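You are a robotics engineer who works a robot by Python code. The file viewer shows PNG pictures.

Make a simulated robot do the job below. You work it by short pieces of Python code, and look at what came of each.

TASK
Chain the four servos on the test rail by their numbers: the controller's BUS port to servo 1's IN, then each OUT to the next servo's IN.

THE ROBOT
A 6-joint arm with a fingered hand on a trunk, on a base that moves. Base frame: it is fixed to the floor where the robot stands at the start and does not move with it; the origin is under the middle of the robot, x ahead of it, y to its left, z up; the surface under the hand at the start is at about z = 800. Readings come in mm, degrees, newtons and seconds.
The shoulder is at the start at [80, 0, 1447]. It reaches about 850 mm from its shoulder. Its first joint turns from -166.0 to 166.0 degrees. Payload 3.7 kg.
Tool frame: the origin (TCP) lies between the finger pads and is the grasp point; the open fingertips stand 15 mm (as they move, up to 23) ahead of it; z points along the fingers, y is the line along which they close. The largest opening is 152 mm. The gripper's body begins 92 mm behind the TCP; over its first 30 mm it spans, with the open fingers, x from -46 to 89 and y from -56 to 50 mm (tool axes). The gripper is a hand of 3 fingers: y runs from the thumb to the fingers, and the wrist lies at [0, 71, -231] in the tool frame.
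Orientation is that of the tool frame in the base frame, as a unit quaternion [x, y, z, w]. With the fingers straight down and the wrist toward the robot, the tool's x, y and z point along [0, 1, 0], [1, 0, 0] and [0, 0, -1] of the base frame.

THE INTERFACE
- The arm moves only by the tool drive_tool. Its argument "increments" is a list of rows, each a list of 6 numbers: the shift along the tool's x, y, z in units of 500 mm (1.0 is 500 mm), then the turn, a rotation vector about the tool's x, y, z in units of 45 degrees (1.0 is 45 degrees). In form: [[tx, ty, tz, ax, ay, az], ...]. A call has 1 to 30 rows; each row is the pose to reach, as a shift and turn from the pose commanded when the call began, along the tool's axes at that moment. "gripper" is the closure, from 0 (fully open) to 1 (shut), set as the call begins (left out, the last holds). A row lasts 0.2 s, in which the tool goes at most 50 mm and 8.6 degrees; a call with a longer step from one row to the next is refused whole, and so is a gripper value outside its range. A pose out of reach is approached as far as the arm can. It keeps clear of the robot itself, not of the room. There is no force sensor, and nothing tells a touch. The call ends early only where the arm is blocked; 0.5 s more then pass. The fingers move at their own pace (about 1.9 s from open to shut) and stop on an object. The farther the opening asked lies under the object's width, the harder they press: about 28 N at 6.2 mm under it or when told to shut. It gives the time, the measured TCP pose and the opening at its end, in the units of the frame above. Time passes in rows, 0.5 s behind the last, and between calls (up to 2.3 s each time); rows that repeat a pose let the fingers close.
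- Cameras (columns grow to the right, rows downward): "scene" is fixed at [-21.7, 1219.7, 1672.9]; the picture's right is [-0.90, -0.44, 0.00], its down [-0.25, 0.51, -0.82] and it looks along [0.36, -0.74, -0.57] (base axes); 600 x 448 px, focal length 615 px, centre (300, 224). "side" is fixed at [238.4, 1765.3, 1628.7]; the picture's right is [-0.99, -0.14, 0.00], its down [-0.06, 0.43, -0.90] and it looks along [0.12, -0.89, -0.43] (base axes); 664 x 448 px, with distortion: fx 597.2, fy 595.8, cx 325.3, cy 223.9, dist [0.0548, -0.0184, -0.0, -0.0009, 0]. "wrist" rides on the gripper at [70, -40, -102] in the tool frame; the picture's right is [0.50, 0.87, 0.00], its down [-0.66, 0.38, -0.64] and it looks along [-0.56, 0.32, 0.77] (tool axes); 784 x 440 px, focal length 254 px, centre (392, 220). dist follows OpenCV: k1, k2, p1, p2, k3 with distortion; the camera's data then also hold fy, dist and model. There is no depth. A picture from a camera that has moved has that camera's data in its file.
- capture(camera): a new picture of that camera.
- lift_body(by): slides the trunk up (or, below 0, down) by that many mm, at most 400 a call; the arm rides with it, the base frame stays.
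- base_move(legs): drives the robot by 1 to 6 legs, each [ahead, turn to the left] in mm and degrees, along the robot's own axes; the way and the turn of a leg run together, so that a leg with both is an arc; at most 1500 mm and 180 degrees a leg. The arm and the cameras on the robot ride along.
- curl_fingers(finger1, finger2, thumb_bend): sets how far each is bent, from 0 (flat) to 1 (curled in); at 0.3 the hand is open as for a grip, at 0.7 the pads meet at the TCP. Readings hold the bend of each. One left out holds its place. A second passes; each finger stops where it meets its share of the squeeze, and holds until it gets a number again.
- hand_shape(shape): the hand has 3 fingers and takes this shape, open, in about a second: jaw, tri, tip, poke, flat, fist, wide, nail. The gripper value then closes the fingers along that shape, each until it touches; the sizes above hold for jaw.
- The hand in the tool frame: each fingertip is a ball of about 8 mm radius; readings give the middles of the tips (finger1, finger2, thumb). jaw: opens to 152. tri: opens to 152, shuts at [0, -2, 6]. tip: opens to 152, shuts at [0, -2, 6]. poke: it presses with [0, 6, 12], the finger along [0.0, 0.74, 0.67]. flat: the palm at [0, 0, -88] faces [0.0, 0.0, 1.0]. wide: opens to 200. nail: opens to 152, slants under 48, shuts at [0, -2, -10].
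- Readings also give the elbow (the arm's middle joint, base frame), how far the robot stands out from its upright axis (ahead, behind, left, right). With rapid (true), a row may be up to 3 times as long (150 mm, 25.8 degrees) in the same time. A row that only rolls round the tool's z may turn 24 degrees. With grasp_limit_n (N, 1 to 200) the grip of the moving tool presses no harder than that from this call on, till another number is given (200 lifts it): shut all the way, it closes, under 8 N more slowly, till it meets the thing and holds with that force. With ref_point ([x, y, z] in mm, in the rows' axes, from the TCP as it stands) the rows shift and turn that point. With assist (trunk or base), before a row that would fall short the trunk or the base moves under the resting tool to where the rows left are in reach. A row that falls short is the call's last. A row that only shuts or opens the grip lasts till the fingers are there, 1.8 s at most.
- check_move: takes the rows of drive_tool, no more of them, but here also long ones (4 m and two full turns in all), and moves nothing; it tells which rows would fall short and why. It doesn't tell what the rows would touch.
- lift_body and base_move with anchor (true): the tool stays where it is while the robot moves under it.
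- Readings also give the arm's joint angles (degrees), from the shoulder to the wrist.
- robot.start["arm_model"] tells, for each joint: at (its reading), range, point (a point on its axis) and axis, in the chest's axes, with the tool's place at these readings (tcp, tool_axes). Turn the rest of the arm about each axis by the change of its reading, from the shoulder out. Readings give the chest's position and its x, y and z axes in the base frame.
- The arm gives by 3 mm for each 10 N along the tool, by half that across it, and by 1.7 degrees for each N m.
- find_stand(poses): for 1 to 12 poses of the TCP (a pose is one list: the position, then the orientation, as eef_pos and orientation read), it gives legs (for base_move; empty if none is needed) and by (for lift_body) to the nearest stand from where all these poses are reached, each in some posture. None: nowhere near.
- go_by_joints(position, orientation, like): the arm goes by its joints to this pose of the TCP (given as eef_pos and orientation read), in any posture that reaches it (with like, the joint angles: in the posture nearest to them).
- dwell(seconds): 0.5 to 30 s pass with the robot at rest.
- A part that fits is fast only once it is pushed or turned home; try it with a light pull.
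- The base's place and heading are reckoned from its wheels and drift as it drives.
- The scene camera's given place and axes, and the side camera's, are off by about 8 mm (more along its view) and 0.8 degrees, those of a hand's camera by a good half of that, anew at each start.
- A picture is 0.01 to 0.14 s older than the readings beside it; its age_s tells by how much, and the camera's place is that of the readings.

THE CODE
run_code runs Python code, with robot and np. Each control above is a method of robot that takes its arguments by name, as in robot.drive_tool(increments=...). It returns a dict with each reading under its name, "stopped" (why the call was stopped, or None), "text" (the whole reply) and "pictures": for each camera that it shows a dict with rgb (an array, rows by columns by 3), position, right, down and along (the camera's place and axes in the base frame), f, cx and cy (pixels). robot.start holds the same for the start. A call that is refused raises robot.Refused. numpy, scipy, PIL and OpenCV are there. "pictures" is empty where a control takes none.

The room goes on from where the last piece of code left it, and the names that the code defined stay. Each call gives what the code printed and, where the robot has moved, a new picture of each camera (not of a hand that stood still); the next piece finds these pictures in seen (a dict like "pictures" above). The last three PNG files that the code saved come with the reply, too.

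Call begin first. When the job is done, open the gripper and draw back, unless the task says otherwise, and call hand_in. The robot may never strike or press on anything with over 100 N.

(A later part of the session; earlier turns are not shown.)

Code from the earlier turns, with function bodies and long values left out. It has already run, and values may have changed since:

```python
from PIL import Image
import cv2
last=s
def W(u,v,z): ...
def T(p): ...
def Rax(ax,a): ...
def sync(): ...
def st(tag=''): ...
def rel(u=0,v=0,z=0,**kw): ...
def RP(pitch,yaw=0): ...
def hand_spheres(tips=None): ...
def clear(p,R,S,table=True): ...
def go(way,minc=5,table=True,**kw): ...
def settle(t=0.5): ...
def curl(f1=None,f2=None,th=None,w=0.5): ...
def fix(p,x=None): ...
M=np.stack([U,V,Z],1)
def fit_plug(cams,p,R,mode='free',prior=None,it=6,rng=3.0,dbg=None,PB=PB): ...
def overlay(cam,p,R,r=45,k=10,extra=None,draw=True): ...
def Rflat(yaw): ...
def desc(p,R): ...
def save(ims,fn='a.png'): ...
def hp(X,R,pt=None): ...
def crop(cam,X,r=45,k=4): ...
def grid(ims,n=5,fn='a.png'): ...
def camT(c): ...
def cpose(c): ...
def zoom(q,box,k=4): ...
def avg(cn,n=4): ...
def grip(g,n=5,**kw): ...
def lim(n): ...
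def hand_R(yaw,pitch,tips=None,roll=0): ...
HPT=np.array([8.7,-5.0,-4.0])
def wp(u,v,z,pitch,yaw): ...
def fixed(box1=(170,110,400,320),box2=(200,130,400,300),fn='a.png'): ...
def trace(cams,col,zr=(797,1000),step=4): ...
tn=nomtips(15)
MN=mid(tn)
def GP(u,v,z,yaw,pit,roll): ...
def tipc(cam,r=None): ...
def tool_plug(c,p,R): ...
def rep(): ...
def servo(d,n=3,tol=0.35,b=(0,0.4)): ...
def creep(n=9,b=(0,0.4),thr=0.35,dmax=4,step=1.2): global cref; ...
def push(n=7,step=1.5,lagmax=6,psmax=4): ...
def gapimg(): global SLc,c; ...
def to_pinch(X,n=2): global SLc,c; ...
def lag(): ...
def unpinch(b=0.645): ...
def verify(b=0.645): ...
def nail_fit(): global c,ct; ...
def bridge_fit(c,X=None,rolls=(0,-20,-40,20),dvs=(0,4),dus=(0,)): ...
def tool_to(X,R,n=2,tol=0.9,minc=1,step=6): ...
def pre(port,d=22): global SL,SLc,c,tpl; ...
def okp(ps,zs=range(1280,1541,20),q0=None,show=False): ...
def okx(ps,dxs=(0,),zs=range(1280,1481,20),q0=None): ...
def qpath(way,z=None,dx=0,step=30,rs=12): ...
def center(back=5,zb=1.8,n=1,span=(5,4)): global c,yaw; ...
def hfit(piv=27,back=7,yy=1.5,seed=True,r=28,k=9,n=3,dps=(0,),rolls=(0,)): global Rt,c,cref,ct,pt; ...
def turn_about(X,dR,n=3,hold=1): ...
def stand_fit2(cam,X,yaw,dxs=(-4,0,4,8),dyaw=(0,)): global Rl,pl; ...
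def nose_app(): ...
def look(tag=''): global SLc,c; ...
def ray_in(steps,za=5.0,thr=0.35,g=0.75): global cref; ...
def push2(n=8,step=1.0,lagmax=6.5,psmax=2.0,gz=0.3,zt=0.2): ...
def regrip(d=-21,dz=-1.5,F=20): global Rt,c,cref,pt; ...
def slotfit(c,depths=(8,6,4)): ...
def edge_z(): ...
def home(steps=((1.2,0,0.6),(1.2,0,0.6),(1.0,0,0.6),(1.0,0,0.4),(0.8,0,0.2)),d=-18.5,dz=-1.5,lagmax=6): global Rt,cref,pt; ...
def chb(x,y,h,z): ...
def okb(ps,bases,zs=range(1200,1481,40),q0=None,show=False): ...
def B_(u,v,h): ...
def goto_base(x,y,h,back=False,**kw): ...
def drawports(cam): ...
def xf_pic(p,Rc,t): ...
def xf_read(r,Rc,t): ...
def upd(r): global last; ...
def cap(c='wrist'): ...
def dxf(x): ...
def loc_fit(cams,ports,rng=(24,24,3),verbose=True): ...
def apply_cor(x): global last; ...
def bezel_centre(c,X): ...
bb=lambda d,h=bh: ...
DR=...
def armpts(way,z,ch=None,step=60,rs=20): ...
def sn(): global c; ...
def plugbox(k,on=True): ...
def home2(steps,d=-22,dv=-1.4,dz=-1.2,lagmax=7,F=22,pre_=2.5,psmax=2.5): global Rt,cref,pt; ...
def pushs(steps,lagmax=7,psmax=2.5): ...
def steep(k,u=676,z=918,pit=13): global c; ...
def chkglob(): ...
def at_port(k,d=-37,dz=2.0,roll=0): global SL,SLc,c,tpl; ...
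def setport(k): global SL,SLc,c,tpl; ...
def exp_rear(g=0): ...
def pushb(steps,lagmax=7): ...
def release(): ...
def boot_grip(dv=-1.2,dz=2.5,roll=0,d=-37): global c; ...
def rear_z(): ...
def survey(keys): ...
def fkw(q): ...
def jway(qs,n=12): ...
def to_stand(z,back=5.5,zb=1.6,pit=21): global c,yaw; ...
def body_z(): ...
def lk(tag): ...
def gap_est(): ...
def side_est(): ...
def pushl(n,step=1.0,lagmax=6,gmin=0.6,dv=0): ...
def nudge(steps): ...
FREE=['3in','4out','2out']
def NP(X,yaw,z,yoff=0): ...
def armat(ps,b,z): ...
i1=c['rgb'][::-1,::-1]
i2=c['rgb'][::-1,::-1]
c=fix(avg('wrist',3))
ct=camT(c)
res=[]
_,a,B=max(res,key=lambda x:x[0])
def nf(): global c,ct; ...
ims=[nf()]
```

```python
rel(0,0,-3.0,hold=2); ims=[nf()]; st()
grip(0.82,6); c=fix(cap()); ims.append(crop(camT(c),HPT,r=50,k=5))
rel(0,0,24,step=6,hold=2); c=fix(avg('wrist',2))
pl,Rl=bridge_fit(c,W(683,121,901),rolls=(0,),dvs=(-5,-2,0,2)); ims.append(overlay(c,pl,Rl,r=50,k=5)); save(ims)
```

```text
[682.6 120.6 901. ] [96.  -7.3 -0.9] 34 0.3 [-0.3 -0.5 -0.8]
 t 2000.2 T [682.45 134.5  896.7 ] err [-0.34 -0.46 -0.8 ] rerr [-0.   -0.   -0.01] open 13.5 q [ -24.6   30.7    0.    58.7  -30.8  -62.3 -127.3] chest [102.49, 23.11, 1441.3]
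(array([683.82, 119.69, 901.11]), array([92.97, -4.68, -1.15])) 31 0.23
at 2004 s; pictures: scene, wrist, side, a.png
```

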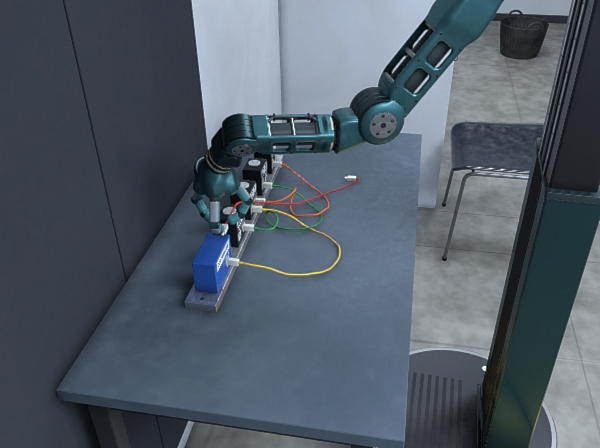

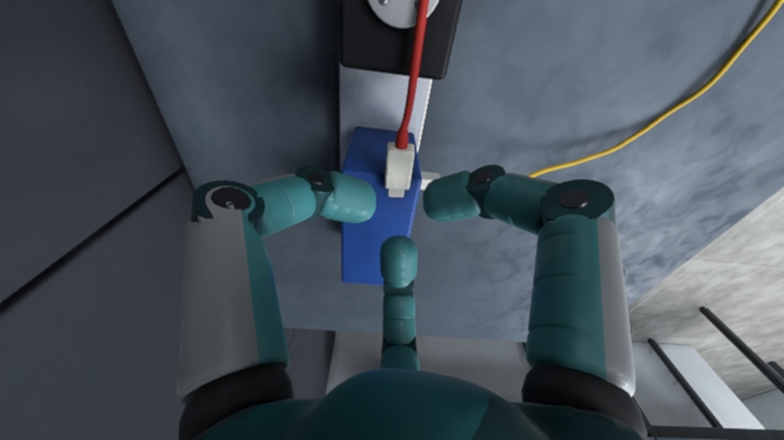

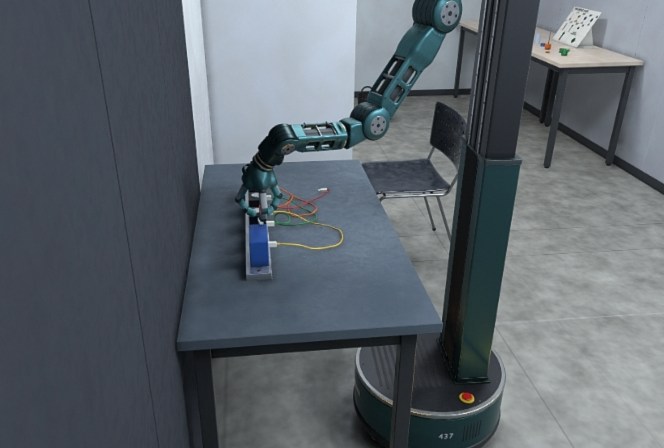

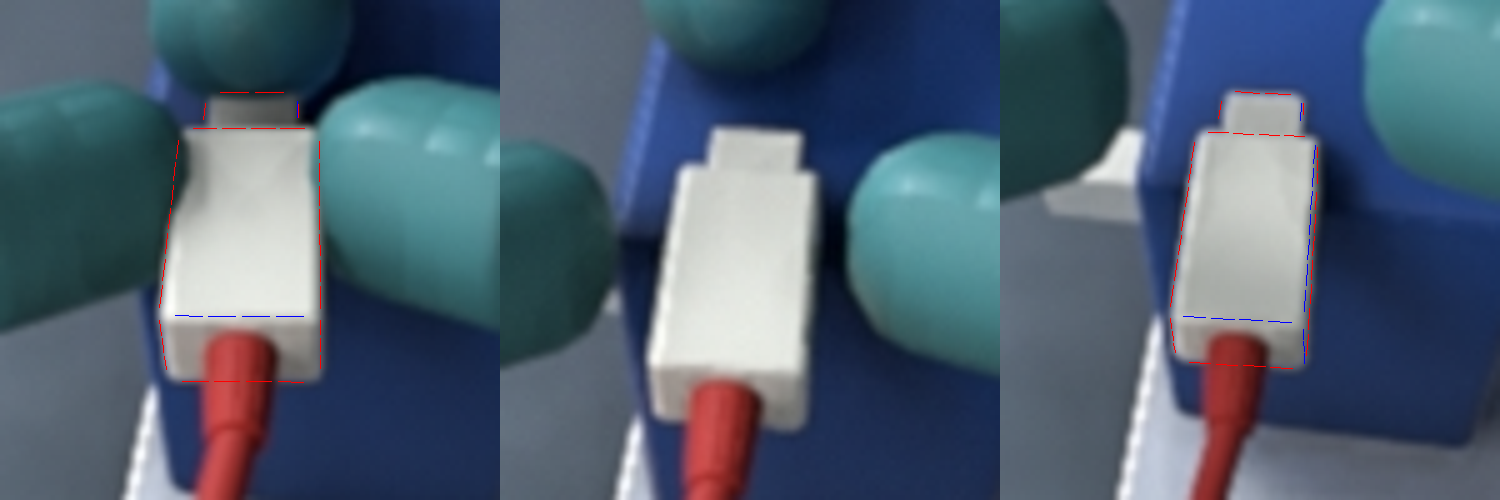

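```python
PLB,RLB=pl.copy(),Rl.copy()
go([wp(683,125,965,0,96),wp(620,116,985,0,96)],step=12); settle(); st()
yb=desc(PLB,RLB)[1][0]
L1=[GP(600,100,960,85,15,-35),GP(620,116,932,92,8,-60),GP(635,110,910,94,10,-78),GP(650,108,903,yb,22,-83),hp(PLB-7*RLB[:,0],hand_R(yb,20,tn,-84),MN),GP(665,108,932,95,22,-76),GP(630,90,942,80,22,-50)]
L2=[GP(630,90,942,80,22,-50),GP(580,70,915,50,23,-20),GP(545,55,880,15,23,0),GP(560,62,855,0,22,0),GP(645,62,845,0,22,0)]
bs=[(103,23,12.75),(128,28,12.75),(128,28,-10),(128,28,-30),(103,23,-30)]
okb(L1,bs,zs=range(1230,1400,20)); print(); okb(L2,bs,zs=range(1340,1481,20))
```

```text
t 2006.8 T [618.36 126.04 981.1 ] err [-0.61  0.05  0.1 ] rerr [-0.06 -0.15 -0.06] open 27.3 q [ -26.9   20.3    0.    94.7  -28.7  -86.1 -137.4] chest [102.39, 23.01, 1441.3]
(103, 23, 12.75) [(1230, 'ok3'), (1250, 69), (1270, 68), (1290, 66), (1310, 1), (1330, 2), (1350, 4), (1370, 5), (1390, 7)]
(128, 28, 12.75) [(1230, 3), (1250, 3), (1270, 68), (1290, 'ok0'), (1310, 'ok1'), (1330, 'ok1'), (1350, 1), (1370, 2), (1390, 4)]
(128, 28, -10) [(1230, 'ok3'), (1250, 'ok3'), (1270, 'ok4'), (1290, 'ok4'), (1310, 'ok5'), (1330, 'ok5'), (1350, 'ok5'), (1370, 'ok5'), (1390, 'ok4')]
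(128, 28, -30) [(1230, 'ok7'), (1250, 'ok7'), (1270, 'ok8'), (1290, 'ok8'), (1310, 'ok9'), (1330, 'ok9'), (1350, 'ok9'), (1370, 'ok8'), (1390, 'ok7')]
(103, 23, -30) [(1230, 'ok11'), (1250, 'ok11'), (1270, 'ok11'), (1290, 'ok12'), (1310, 'ok11'), (1330, 'ok9'), (1350, 'ok7'), (1370, 'ok6'), (1390, 1)]

(103, 23, 12.75) [(1340, 25), (1360, 15), (1380, 5), (1400, 'ok2'), (1420, 'ok5'), (1440, 'ok6'), (1460, 'ok6'), (1480, 'ok7')]
(128, 28, 12.75) [(1340, 30), (1360, 21), (1380, 11), (1400, 'ok0'), (1420, 'ok1'), (1440, 'ok2'), (1460, 'ok3'), (1480, 'ok4')]
(128, 28, -10) [(1340, 35), (1360, 25), (1380, 15), (1400, 4), (1420, 'ok2'), (1440, 'ok5'), (1460, 'ok6'), (1480, 'ok7')]
(128, 28, -30) [(1340, 36), (1360, 26), (1380, 15), (1400, 3), (1420, 'ok3'), (1440, 'ok6'), (1460, 'ok10'), (1480, 'ok9')]
(103, 23, -30) [(1340, 29), (1360, 18), (1380, 7), (1400, 'ok1'), (1420, 'ok5'), (1440, 'ok9'), (1460, 'ok0'), (1480, 10)]
at 2007 s; pictures: scene, wrist, side
```

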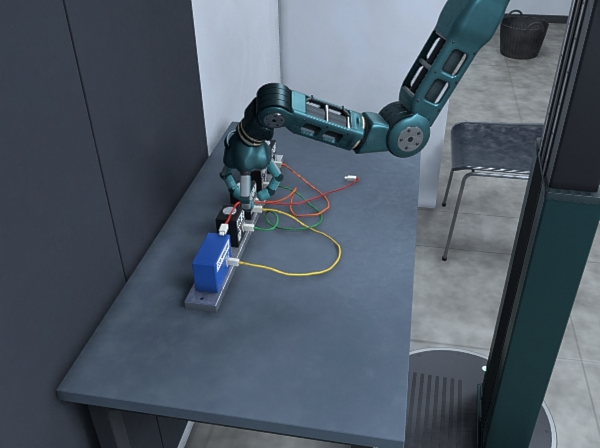

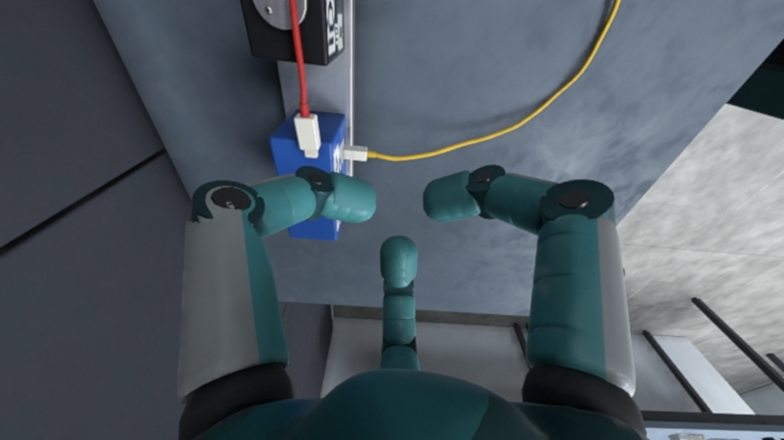

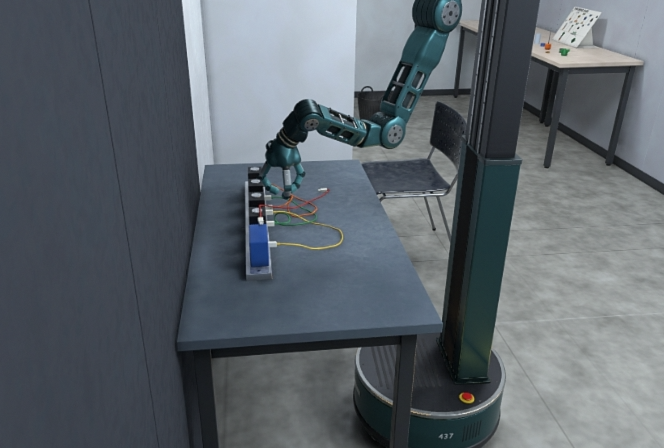

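```python
go([wp(590,100,990,10,80)],step=15); settle()
r=upd(robot.base_move(legs=[[24,0],[0,-42]],anchor=True)); print(r['stopped']); settle(); sync(); st(); print(last['robot x, y, heading'])
lim(200); curl(0.63,0,0.63); curl(0.63,0,0.63)
cams=[]
for g in (GP(555,60,965,30,40,0),GP(545,-110,955,0,42,0)):
    go([g],step=20); settle(); cams.append(fix(avg('wrist',2)))
x=loc_fit(cams,FREE,rng=(30,30,3)); apply_cor(x)
c=fix(cap()); Image.fromarray(drawports(c)).save('b.png')
```

```text
None
 t 2016.7 T [594.75 103.39 989.2 ] err [0. 0. 0.] rerr [0. 0. 0.] open 27.3 q [ -72.    18.4    0.    99.7  -28.9  -94.9 -118.5] chest [126.3, 27.85, 1440.7]
[128.0, 29.8, -29.85]
bend [0.63, 0.27, 0.63] tips [[18.3, 10.7, 6.8], [-75.7, 44.0, -2.2], [-0.3, -21.6, 5.9]]
bend [0.63, 0.04, 0.63] tips [[18.3, 10.7, 6.8], [-98.0, 57.3, -11.8], [-0.3, -22.6, 6.2]]
coarse [1.6 9.9 1. ] fine [1.44 9.89 1.08 0.36] ['3in', '3in', '4out', '2out'] [-0.4 -0.5  0.2  0.5  0.2 -0.1  0.2 -0.3  0.4]
base [127.8, 29.5, -28.77]
at 2026 s; pictures: scene, wrist, side, b.png
```

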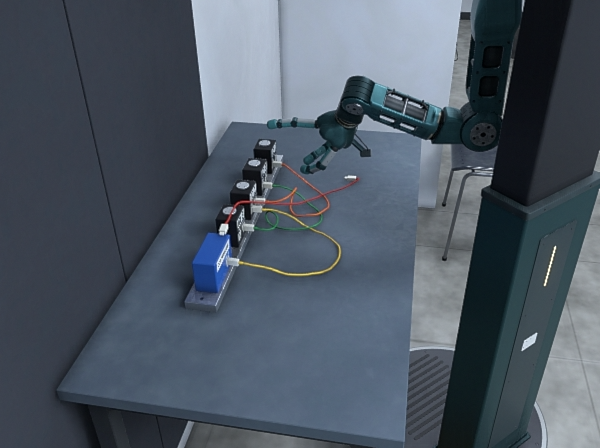

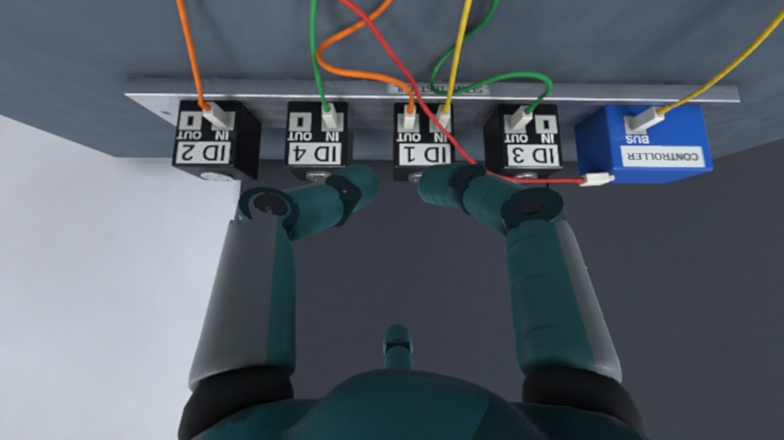

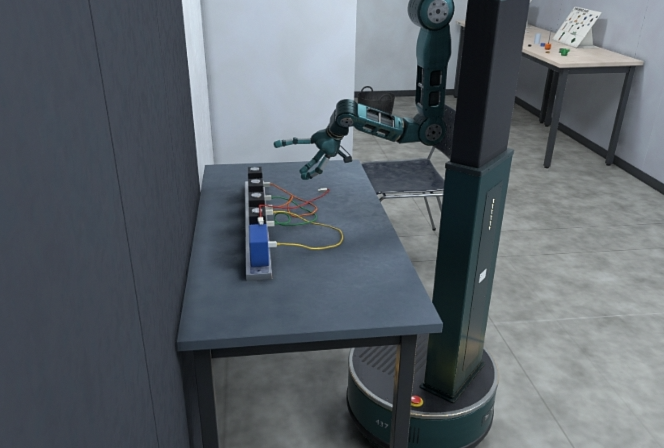

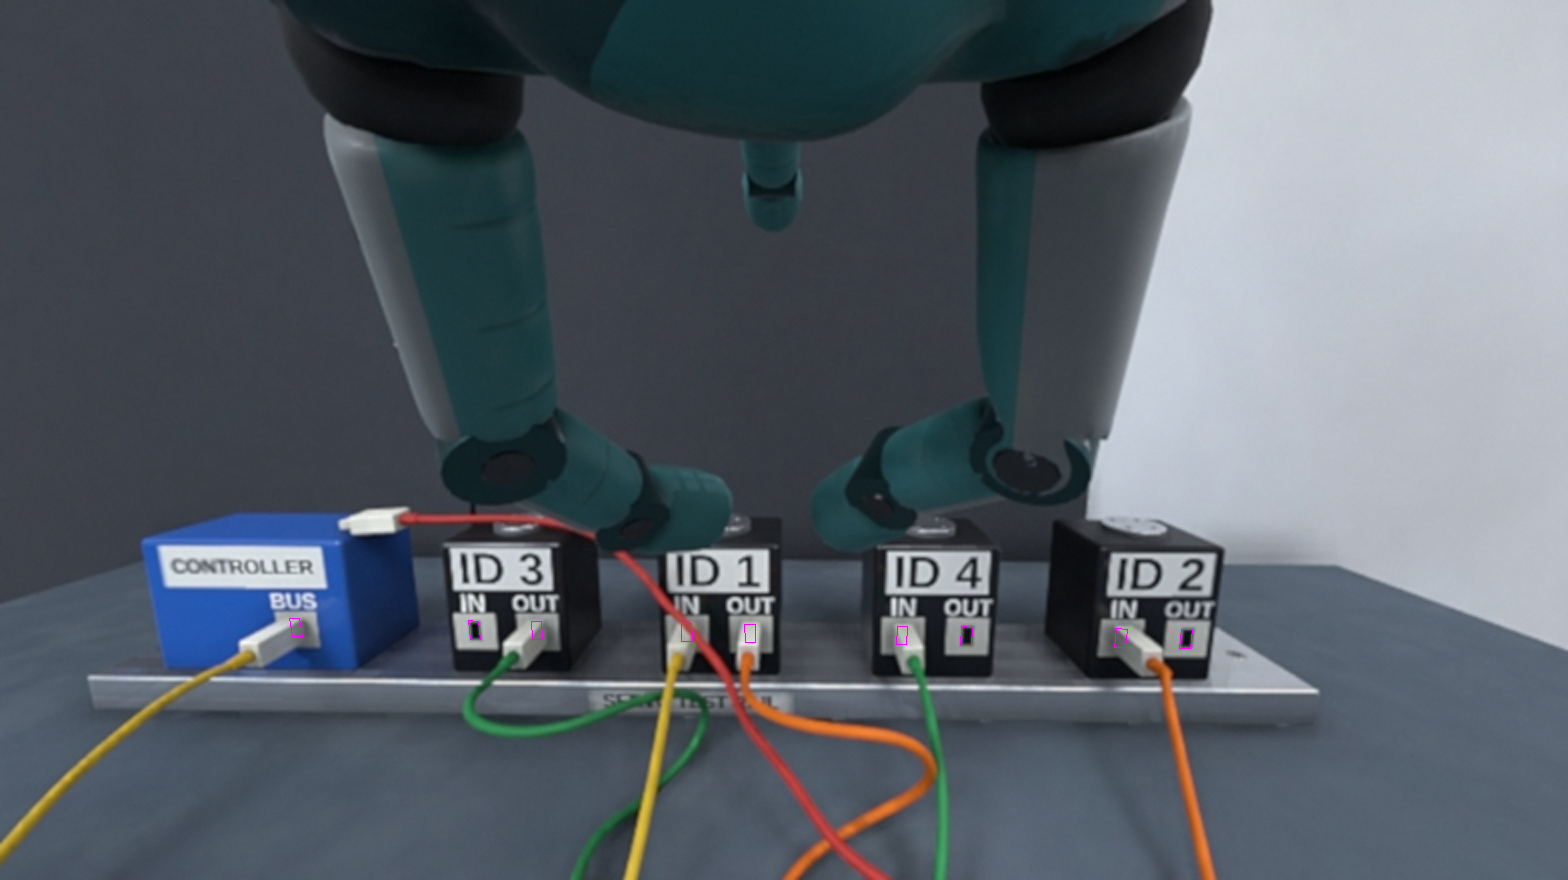

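```python
cams=[c]
for g in (GP(590,-20,975,15,30,0),GP(600,70,975,50,22,0),GP(600,100,965,85,15,-35)):
    go([g],step=20); settle(); cams.append(fix(avg('wrist',2)))
TR={k:trace(cams,k,step=3) for k in 'ygor'}
im=np.full((700,1100,3),255,np.uint8)
for k,col in zip('ygor',((200,200,0),(0,160,0),(255,130,0),(220,0,0))):
    for j,P in enumerate(TR[k]):
        xy=(int((220-P[1])*1.8),int((760-P[0])*1.8)); cv2.circle(im,xy,2,col,-1)
        if j%22==0: cv2.putText(im,f'{P[2]:.0f}',xy,0,0.4,(0,0,0),1)
for v in range(-350,201,50): cv2.putText(im,str(v),(int((220-v)*1.8),690),0,0.4,(0,0,255),1)
for u in range(400,751,50): cv2.putText(im,str(u),(0,int((760-u)*1.8)),0,0.4,(0,0,255),1)
save([im],'b.png')
c=cams[-1]; pl,Rl=bridge_fit(c,PLB,rolls=(0,),dvs=(-2,0,2)); save([overlay(c,pl,Rl,r=50,k=6)])
S=hand_spheres()
for p,R in L1:
    C=(S[:,:3]@R.T+p)@M; out=[]
    for k in 'ygor':
        D=np.linalg.norm(C[:,None]-TR[k][None],axis=2)-S[:,3:4]; i,j=np.unravel_index(D.argmin(),D.shape); out.append((k,round(D.min()),int(i),TR[k][j].round().tolist()))
    print(T(p).round(),clear(p,R,S),out)
```

```text
(array([681.82, 117.32, 902.08]), array([91.28, -4.03, -0.26])) 42 0.2
Traceback (most recent call last):
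  File "code406", line 18, in <module>
    D=np.linalg.norm(C[:,None]-TR[k][None],axis=2)-S[:,3:4]; i,j=np.unravel_index(D.argmin(),D.shape); out.append((k,round(D.min()),int(i),TR[k][j].round().tolist()))
                     ~~~~~~~~~^~~~~~~~~~~~
ValueError: operands could not be broadcast together with shapes (35,1,3) (1,0)
at 2033 s; pictures: scene, wrist, side, b.png, a.png
```

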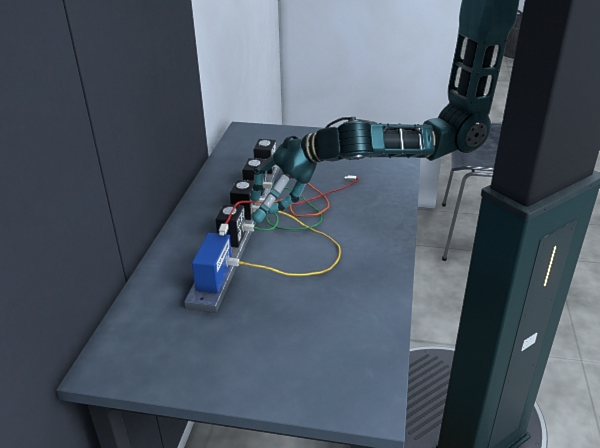

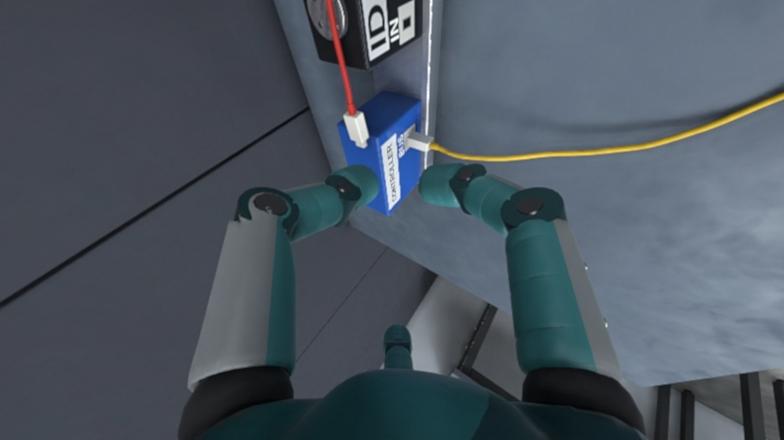

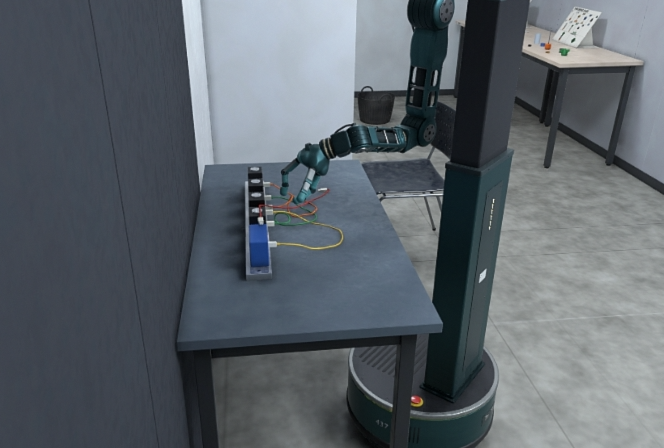

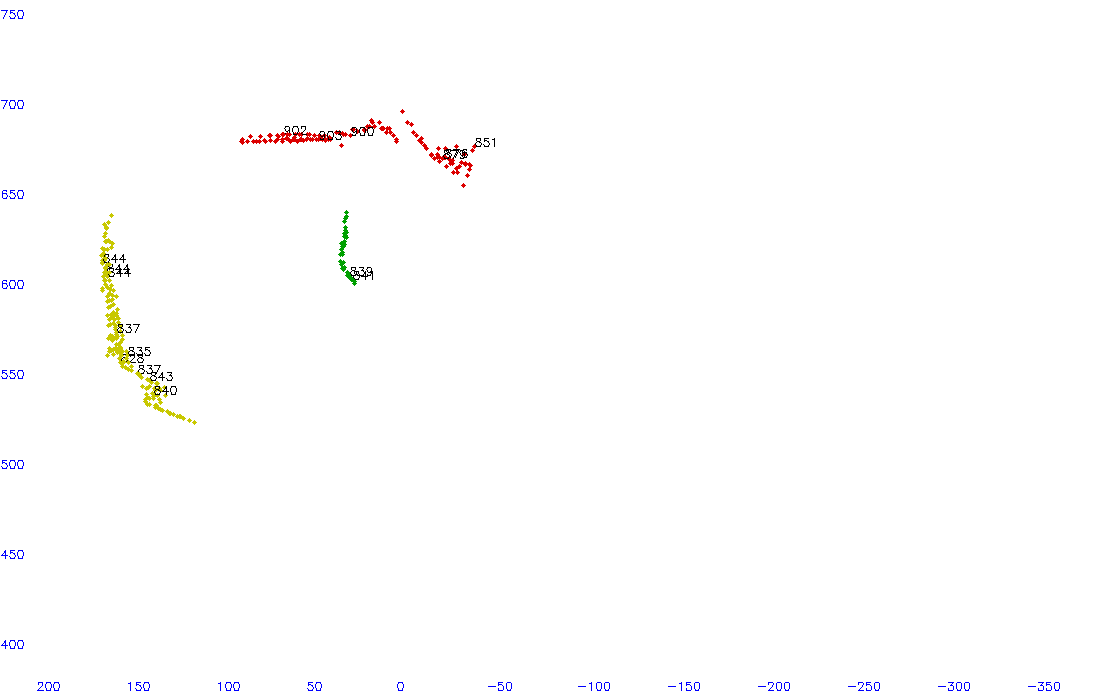

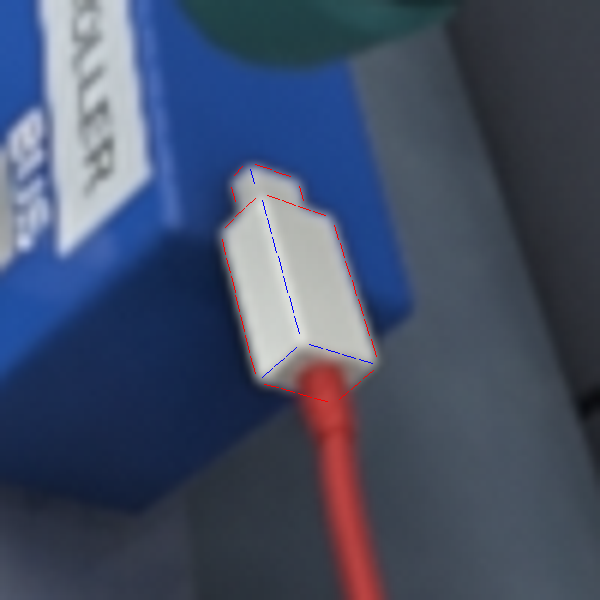

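```python
r=upd(robot.lift_body(by=1316-last['chest position'][2],anchor=True)); settle(); st()
S=hand_spheres()
for p,R in L1:
    C=(S[:,:3]@R.T+p)@M; out=[]
    for k in 'ygr':
        D=np.linalg.norm(C[:,None]-TR[k][None],axis=2)-S[:,3:4]; i,j=np.unravel_index(D.argmin(),D.shape); out.append((k,round(D.min()),int(i)))
    print(T(p).round(),clear(p,R,S),out)
armpts(L1[1:5],last['chest position'][2])
go([GP(620,116,932,92,8,-60),GP(635,110,910,94,10,-78)],step=12,rstep=4); settle(); st()
c=fix(avg('wrist',2)); pl,Rl=bridge_fit(c,pl,rolls=(0,),dvs=(-2,0,2)); save([overlay(c,pl,Rl,r=50,k=6)])
```

```text
t 2036.3 T [595.72 106.86 968.6 ] err [-0.36  0.8  -2.74] rerr [-0.01  0.09 -0.01] open 22.1 q [ -80.     3.5    0.   127.4  -45.4  -76.  -114.6] chest [126.07, 26.85, 1317.9]
[596. 106. 966.] (84.66827475962405, 's3') [('y', 91, 6), ('g', 119, 9), ('r', 86, 29)]
[614. 122. 935.] (52.0984622937394, 'ctl') [('y', 56, 3), ('g', 90, 6), ('r', 65, 29)]
[628. 116. 911.] (32.305532154685444, 'ctl') [('y', 29, 30), ('g', 53, 3), ('r', 45, 29)]
[641. 112. 904.] (20.783214413517513, 'ctl') [('y', 25, 30), ('g', 34, 3), ('r', 30, 29)]
[676. 117. 903.] (2.5780369634528046, 's3') [('y', 20, 31), ('g', 33, 0), ('r', 22, 28)]
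[656. 112. 934.] (14.549283448114458, 's3') [('y', 66, 30), ('g', 54, 3), ('r', 20, 8)]
[625.  96. 947.] (50.37620585113638, 's3') [('y', 81, 3), ('g', 84, 6), ('r', 57, 29)]
[-84.  -3.   0. 120. -62. -61. -98.] 0.0 [[201.0, -51.0, 975.0], [270.0, 7.0, 983.0], [391.0, 108.0, 1065.0]]
[-87.  -5.   0. 108. -86. -53. -73.] 0.0 [[188.0, -62.0, 975.0], [254.0, -1.0, 959.0], [381.0, 117.0, 999.0]]
[ -82.   -5.    0.   87. -126.  -54.  -26.] 0.0 [[188.0, -62.0, 975.0], [249.0, -14.0, 927.0], [388.0, 94.0, 900.0]]
[ -70.   -4.    0.   79. -151.  -48.    6.] 0.0 [[194.0, -60.0, 975.0], [258.0, -29.0, 919.0], [412.0, 47.0, 871.0]]
[ -70.    2.    0.   70. -151.  -52.    6.] 0.0 [[229.0, -43.0, 978.0], [292.0, -13.0, 919.0], [445.0, 60.0, 865.0]]
 t 2039.6 T [628.4  115.27 908.  ] err [ 0.88 -0.57 -3.5 ] rerr [-0.29  0.05 -0.08] open 22.1 q [ -82.6   -5.2    0.    85.6 -125.8  -54.9  -25.7] chest [126.07, 26.85, 1317.9]
(array([678.45, 115.8 , 900.68]), array([89.06, -4.17,  1.53])) 35 0.14
at 2040 s; pictures: scene, wrist, side, a.png
```

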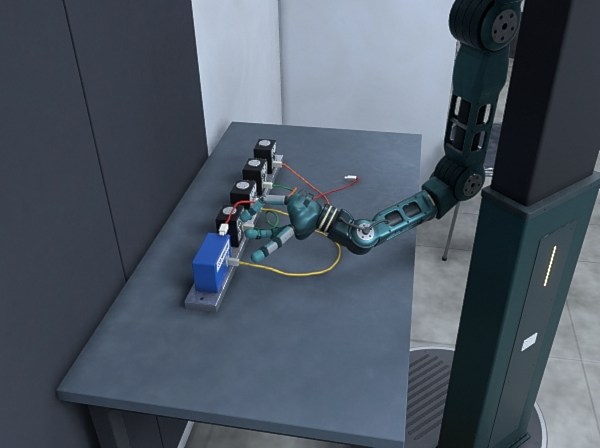

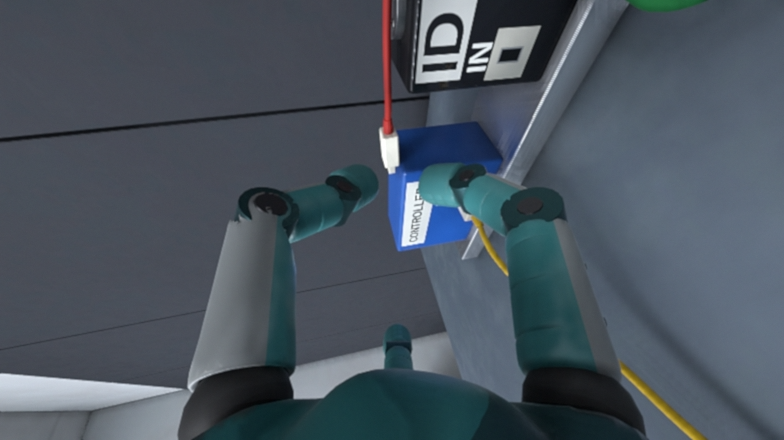

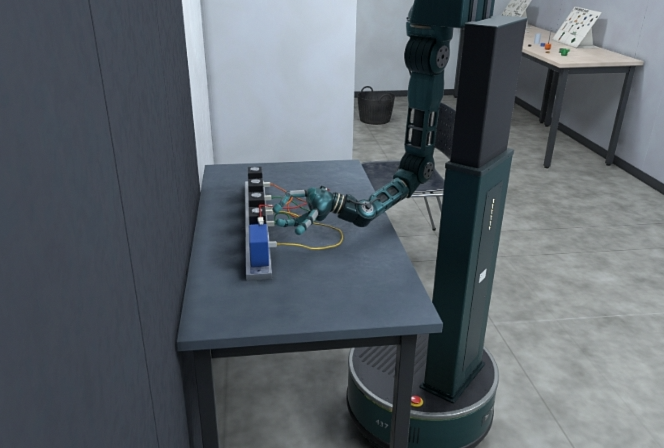

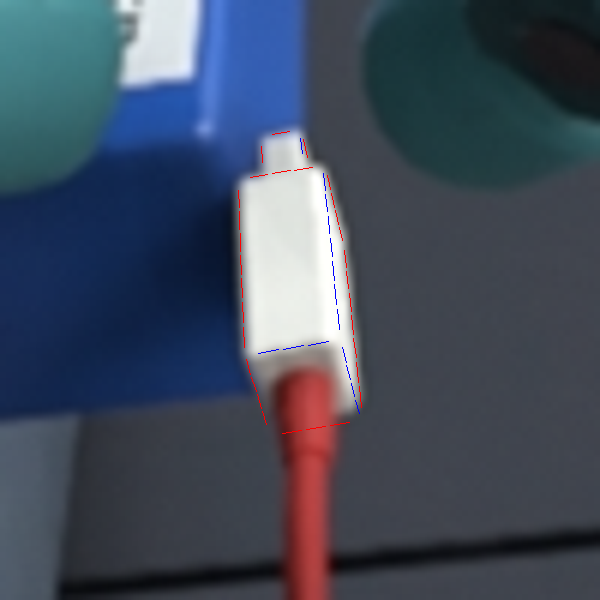

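```python
cv=[cams[-1],c]
go([GP(652,108,904,92,22,-83)],step=8,rstep=3); settle(); st()
c=fix(avg('wrist',3)); pl,Rl=bridge_fit(c,W(682,119,901),rolls=(0,),dvs=(-2,0,2)); i1=overlay(c,pl,Rl,r=50,k=6,extra=tipc(c))
a,B,inf=fit_plug([cv[0],c],pl,Rl,rng=3); print(desc(a,B),inf['n'],inf['rms'])
save([i1,overlay(c,a,B,r=50,k=6)]); print(rep(),lag())
Image.fromarray(zoom(cap('side'),(230,170,430,270),5)).save('b.png')
```

```text
t 2041.3 T [642.83 111.91 903.7 ] err [-0.7  -0.5  -1.32] rerr [-0.02  0.03 -0.08] open 22.1 q [ -71.5   -4.2    0.    78.2 -149.1  -49.7    3.3] chest [126.07, 26.85, 1317.9]
(array([680.66, 115.14, 900.8 ]), array([90.32, -3.29,  0.84])) 29 0.16
(array([683.38, 118.61, 900.54]), array([92.06, -3.04, -0.35])) 82 0.23
tips in plug [[-8.5, 31.6, -18.5], [-11.3, 27.9, 19.4]] final mid [-7.1 31.6  0.1]
[-7.1  31.56  0.12] [-0.7 -0.5 -1.3]
at 2041 s; pictures: scene, wrist, side, a.png, b.png
```

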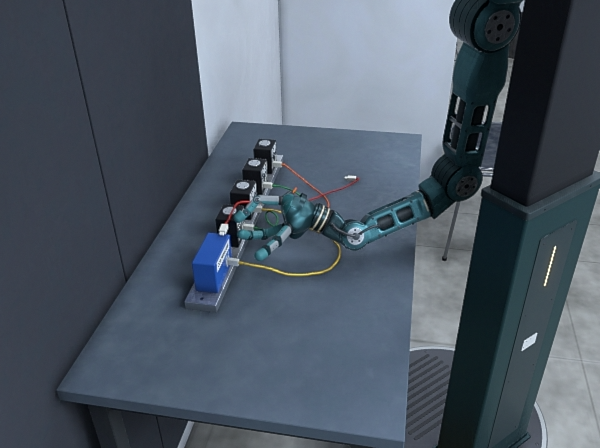

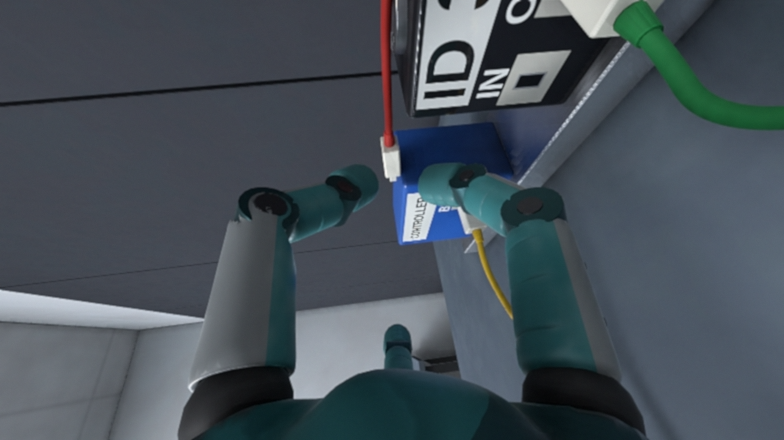

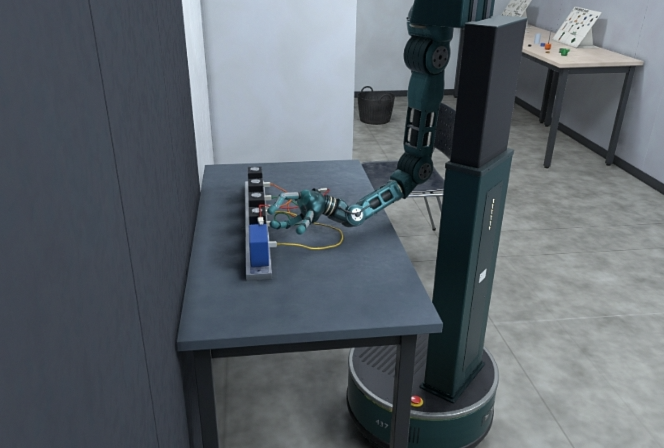

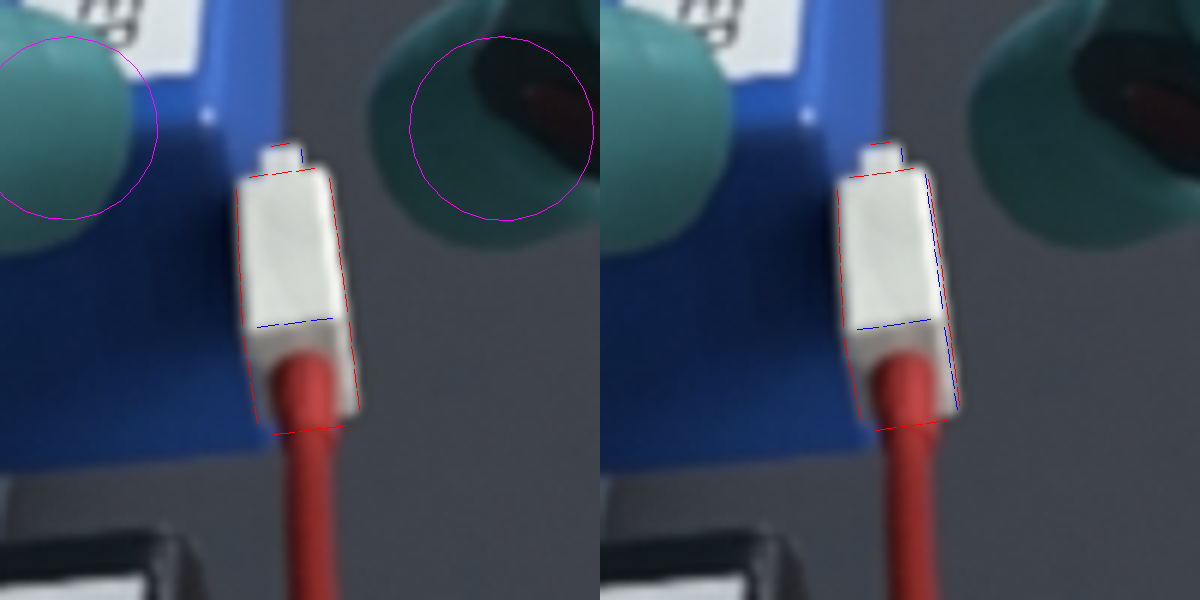

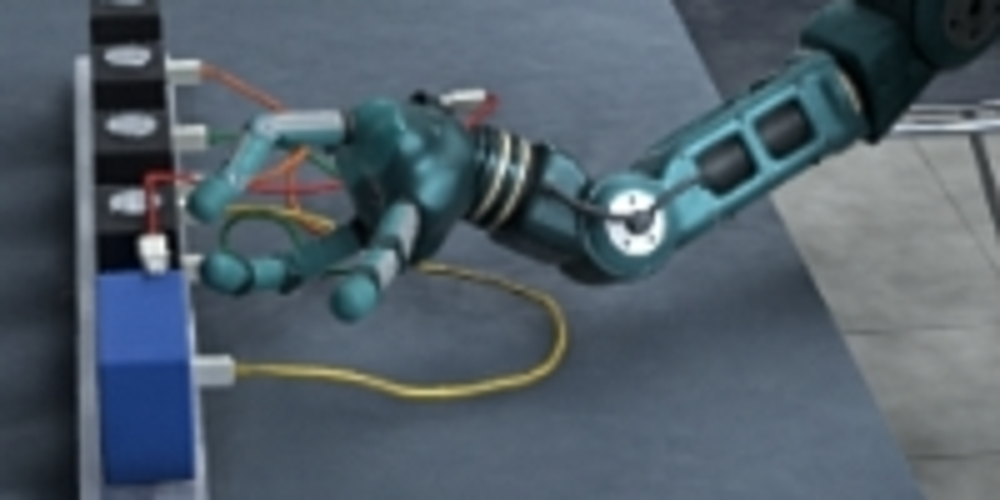

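```python
pl,Rl=a,B; yb=desc(pl,Rl)[1][0]; PLB,RLB=pl.copy(),Rl.copy()
Xp=pl-6.5*Rl[:,0]; Rg=hand_R(yb,20,tn,-84); print(T(Xp),clear(*hp(Xp,Rg,MN),hand_spheres()))
tool_to(Xp,Rg); st()
curl(0.655,None,0.655)
c=fix(avg('wrist',3)); a,B,inf=fit_plug(c,pl,Rl,rng=3,prior=(2,2,2,5,5,5)); print(desc(a,B),inf['n'],inf['rms']); rep(); pl,Rl=a,B; rep(); print(lag())
save([overlay(c,a,B,r=50,k=6,extra=tipc(c)),overlay(c,PLB,RLB,r=50,k=6)])
```

```text
[683.61 112.12 900.88] (2.85118785274304, 's3')
 t 2044.7 T [675.5  116.72 902.4 ] err [-0.65  0.76 -2.1 ] rerr [ 0.07 -0.13 -0.13] open 22.1 q [ -70.4    2.2    0.    69.8 -150.3  -52.7    4.3] chest [126.07, 26.85, 1317.9]
bend [0.65, 0.04, 0.65] tips [[14.6, 8.9, 6.0], [-98.0, 57.3, -11.8], [-0.1, -18.3, 6.8]]
(array([683.79, 118.43, 899.96]), array([91.66, -2.87,  2.02])) 25 0.19
tips in plug [[-6.8, 2.0, -14.6], [-9.1, -2.3, 15.9]] final mid [-7.   0.7  0.3]
tips in plug [[-6.7, 1.8, -14.1], [-8.9, -1.2, 16.6]] final mid [-6.9  1.1  0.9]
[-0.7  1.  -2.1]
at 2046 s; pictures: scene, wrist, side, a.png
```

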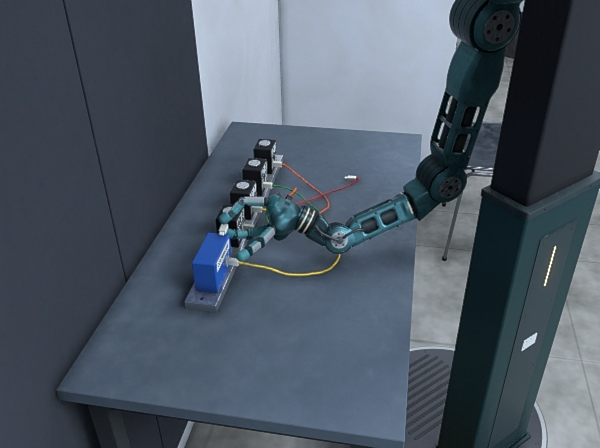

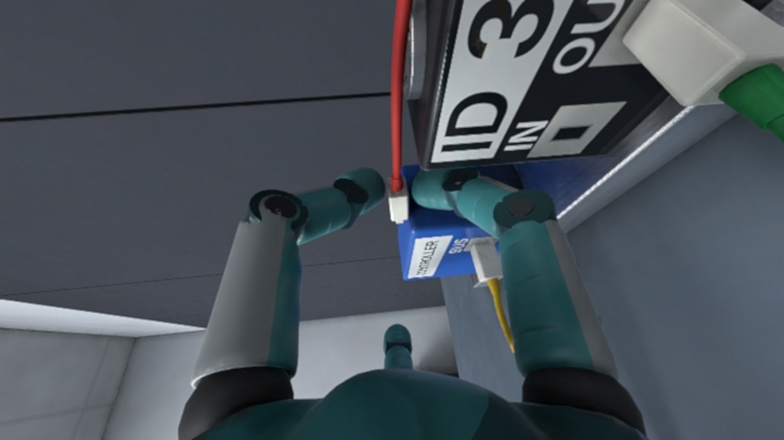

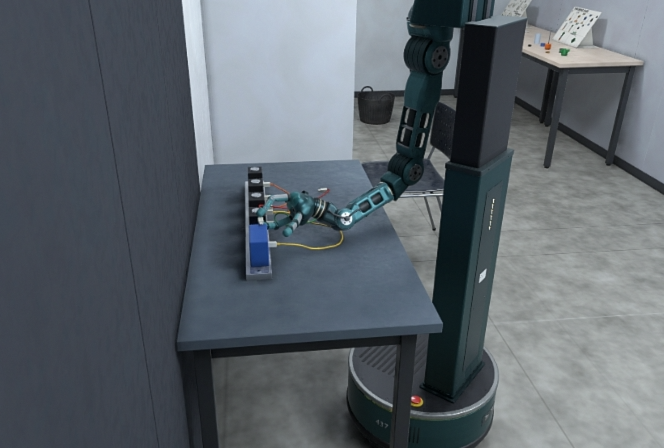

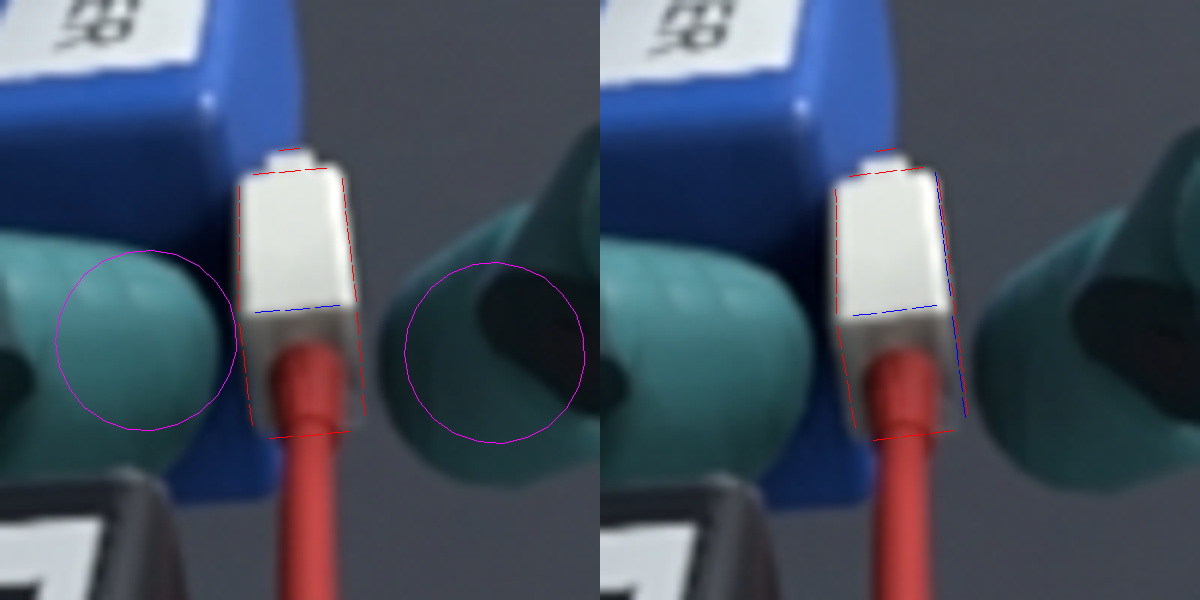

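```python
ims=[]
rel(0.5,1.2,0,hold=2); curl(0.664,None,0.664,w=0); sn()
lim(8); curl(0.69,None,0.683); sn(); print(last['opening'])
rel(0,0,12,step=4,hold=2); sn()
curl(0.76,None,None); sn(); lim(14); curl(0.76,None,0.684); sn(); print(last['opening'])
grid(ims)
```

```text
bend [0.66, 0.04, 0.66] tips [[13.6, 7.0, 6.2], [-98.0, 57.3, -11.8], [0.9, -15.7, 6.1]]
bend [0.66, 0.04, 0.68] tips [[13.4, 6.7, 8.0], [-98.0, 57.3, -11.8], [0.1, -12.3, 5.4]]
8.5
bend [0.67, 0.04, 0.67] tips [[11.6, 7.3, 6.7], [-98.0, 57.3, -11.8], [-0.8, -12.6, 5.8]]
bend [0.71, 0.04, 0.67] tips [[5.5, 4.8, 5.5], [-98.0, 57.3, -11.8], [0.1, -17.2, 7.5]]
6.1
at 2055 s; pictures: scene, wrist, side, a.png
```

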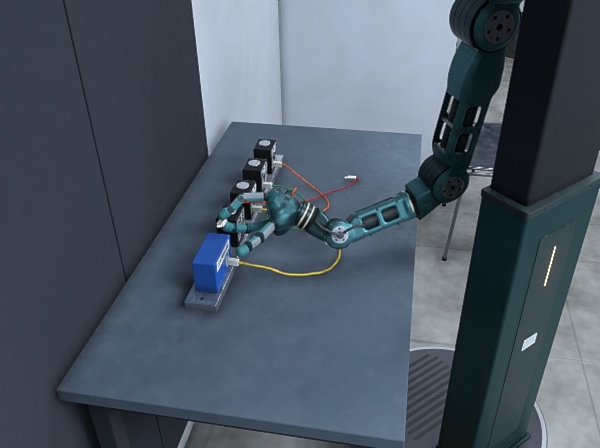

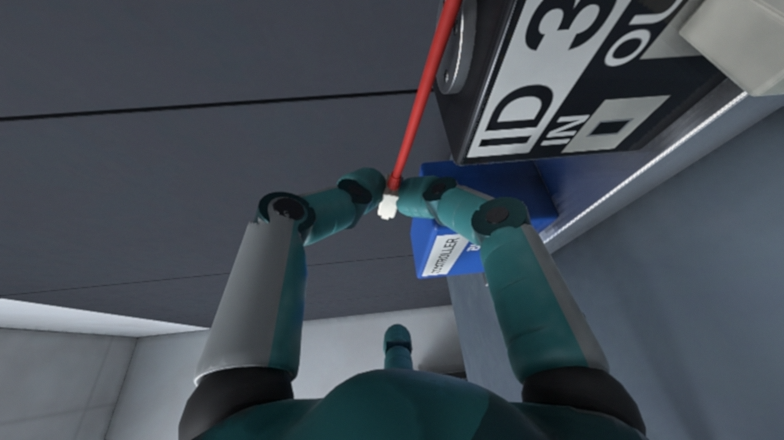

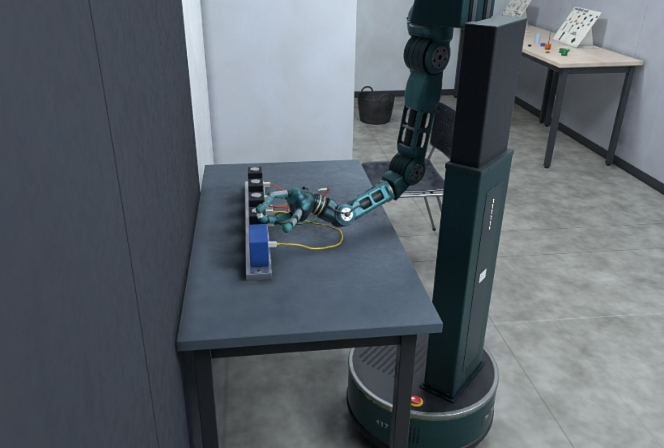

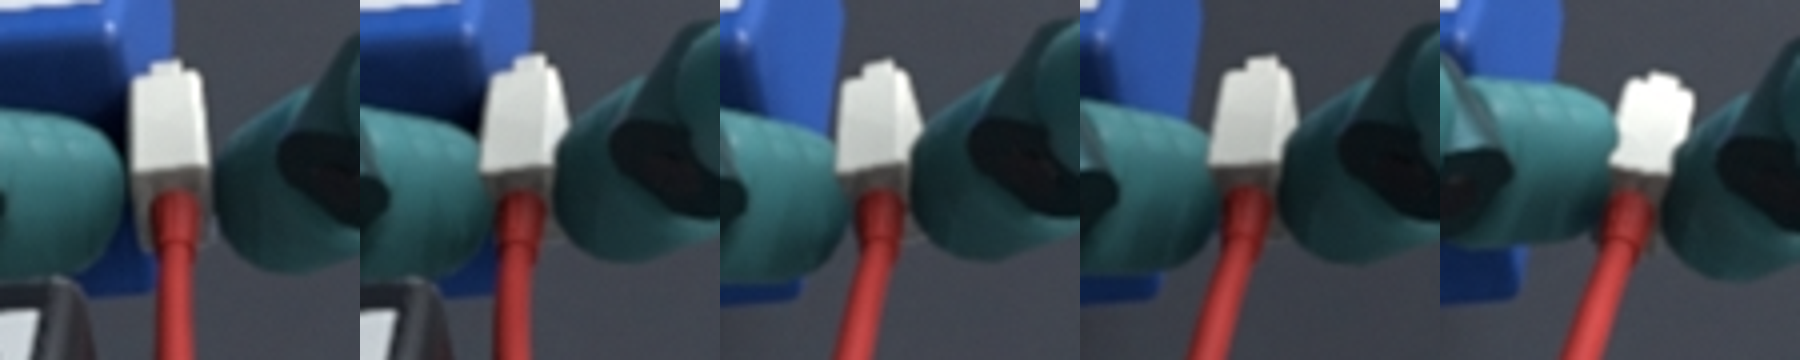

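```python
im=hfit(piv=21,back=7,yy=1.5,dps=(-10,0,10),rolls=(0,)); save([im])
ct=camT(c); Image.fromarray(crop(ct,MN,r=30,k=14)).save('b.png')
```

```text
   14.0 [-1.  -3.4 13.1] [-7.1 -1.6 99.4] {'n': {'s': 9, 'f': 4, 'n': 3, 'r': 5}, 'rms': 0.32}
   14.0 [-1.  -3.4 13.1] [-7.  -1.6 99.3] {'n': {'s': 9, 'f': 4, 'n': 3, 'r': 5}, 'rms': 0.32}
   14.0 [-1.  -3.4 13.1] [-7.1 -1.6 99.4] {'n': {'s': 9, 'f': 4, 'n': 3, 'r': 5}, 'rms': 0.32}
   14.0 [-1.  -3.4 13.1] [-7.  -1.6 99.3] {'n': {'s': 9, 'f': 4, 'n': 3, 'r': 5}, 'rms': 0.32}
hfit [-1.  -3.4 13.1] [-7.  -1.6 99.3] {'n': {'s': 9, 'f': 4, 'n': 3, 'r': 5}, 'rms': 0.32} tips [[-5.7, 4.6, -10.6], [-8.0, 4.0, 12.0]]
at 2055 s; pictures: a.png, b.png
```

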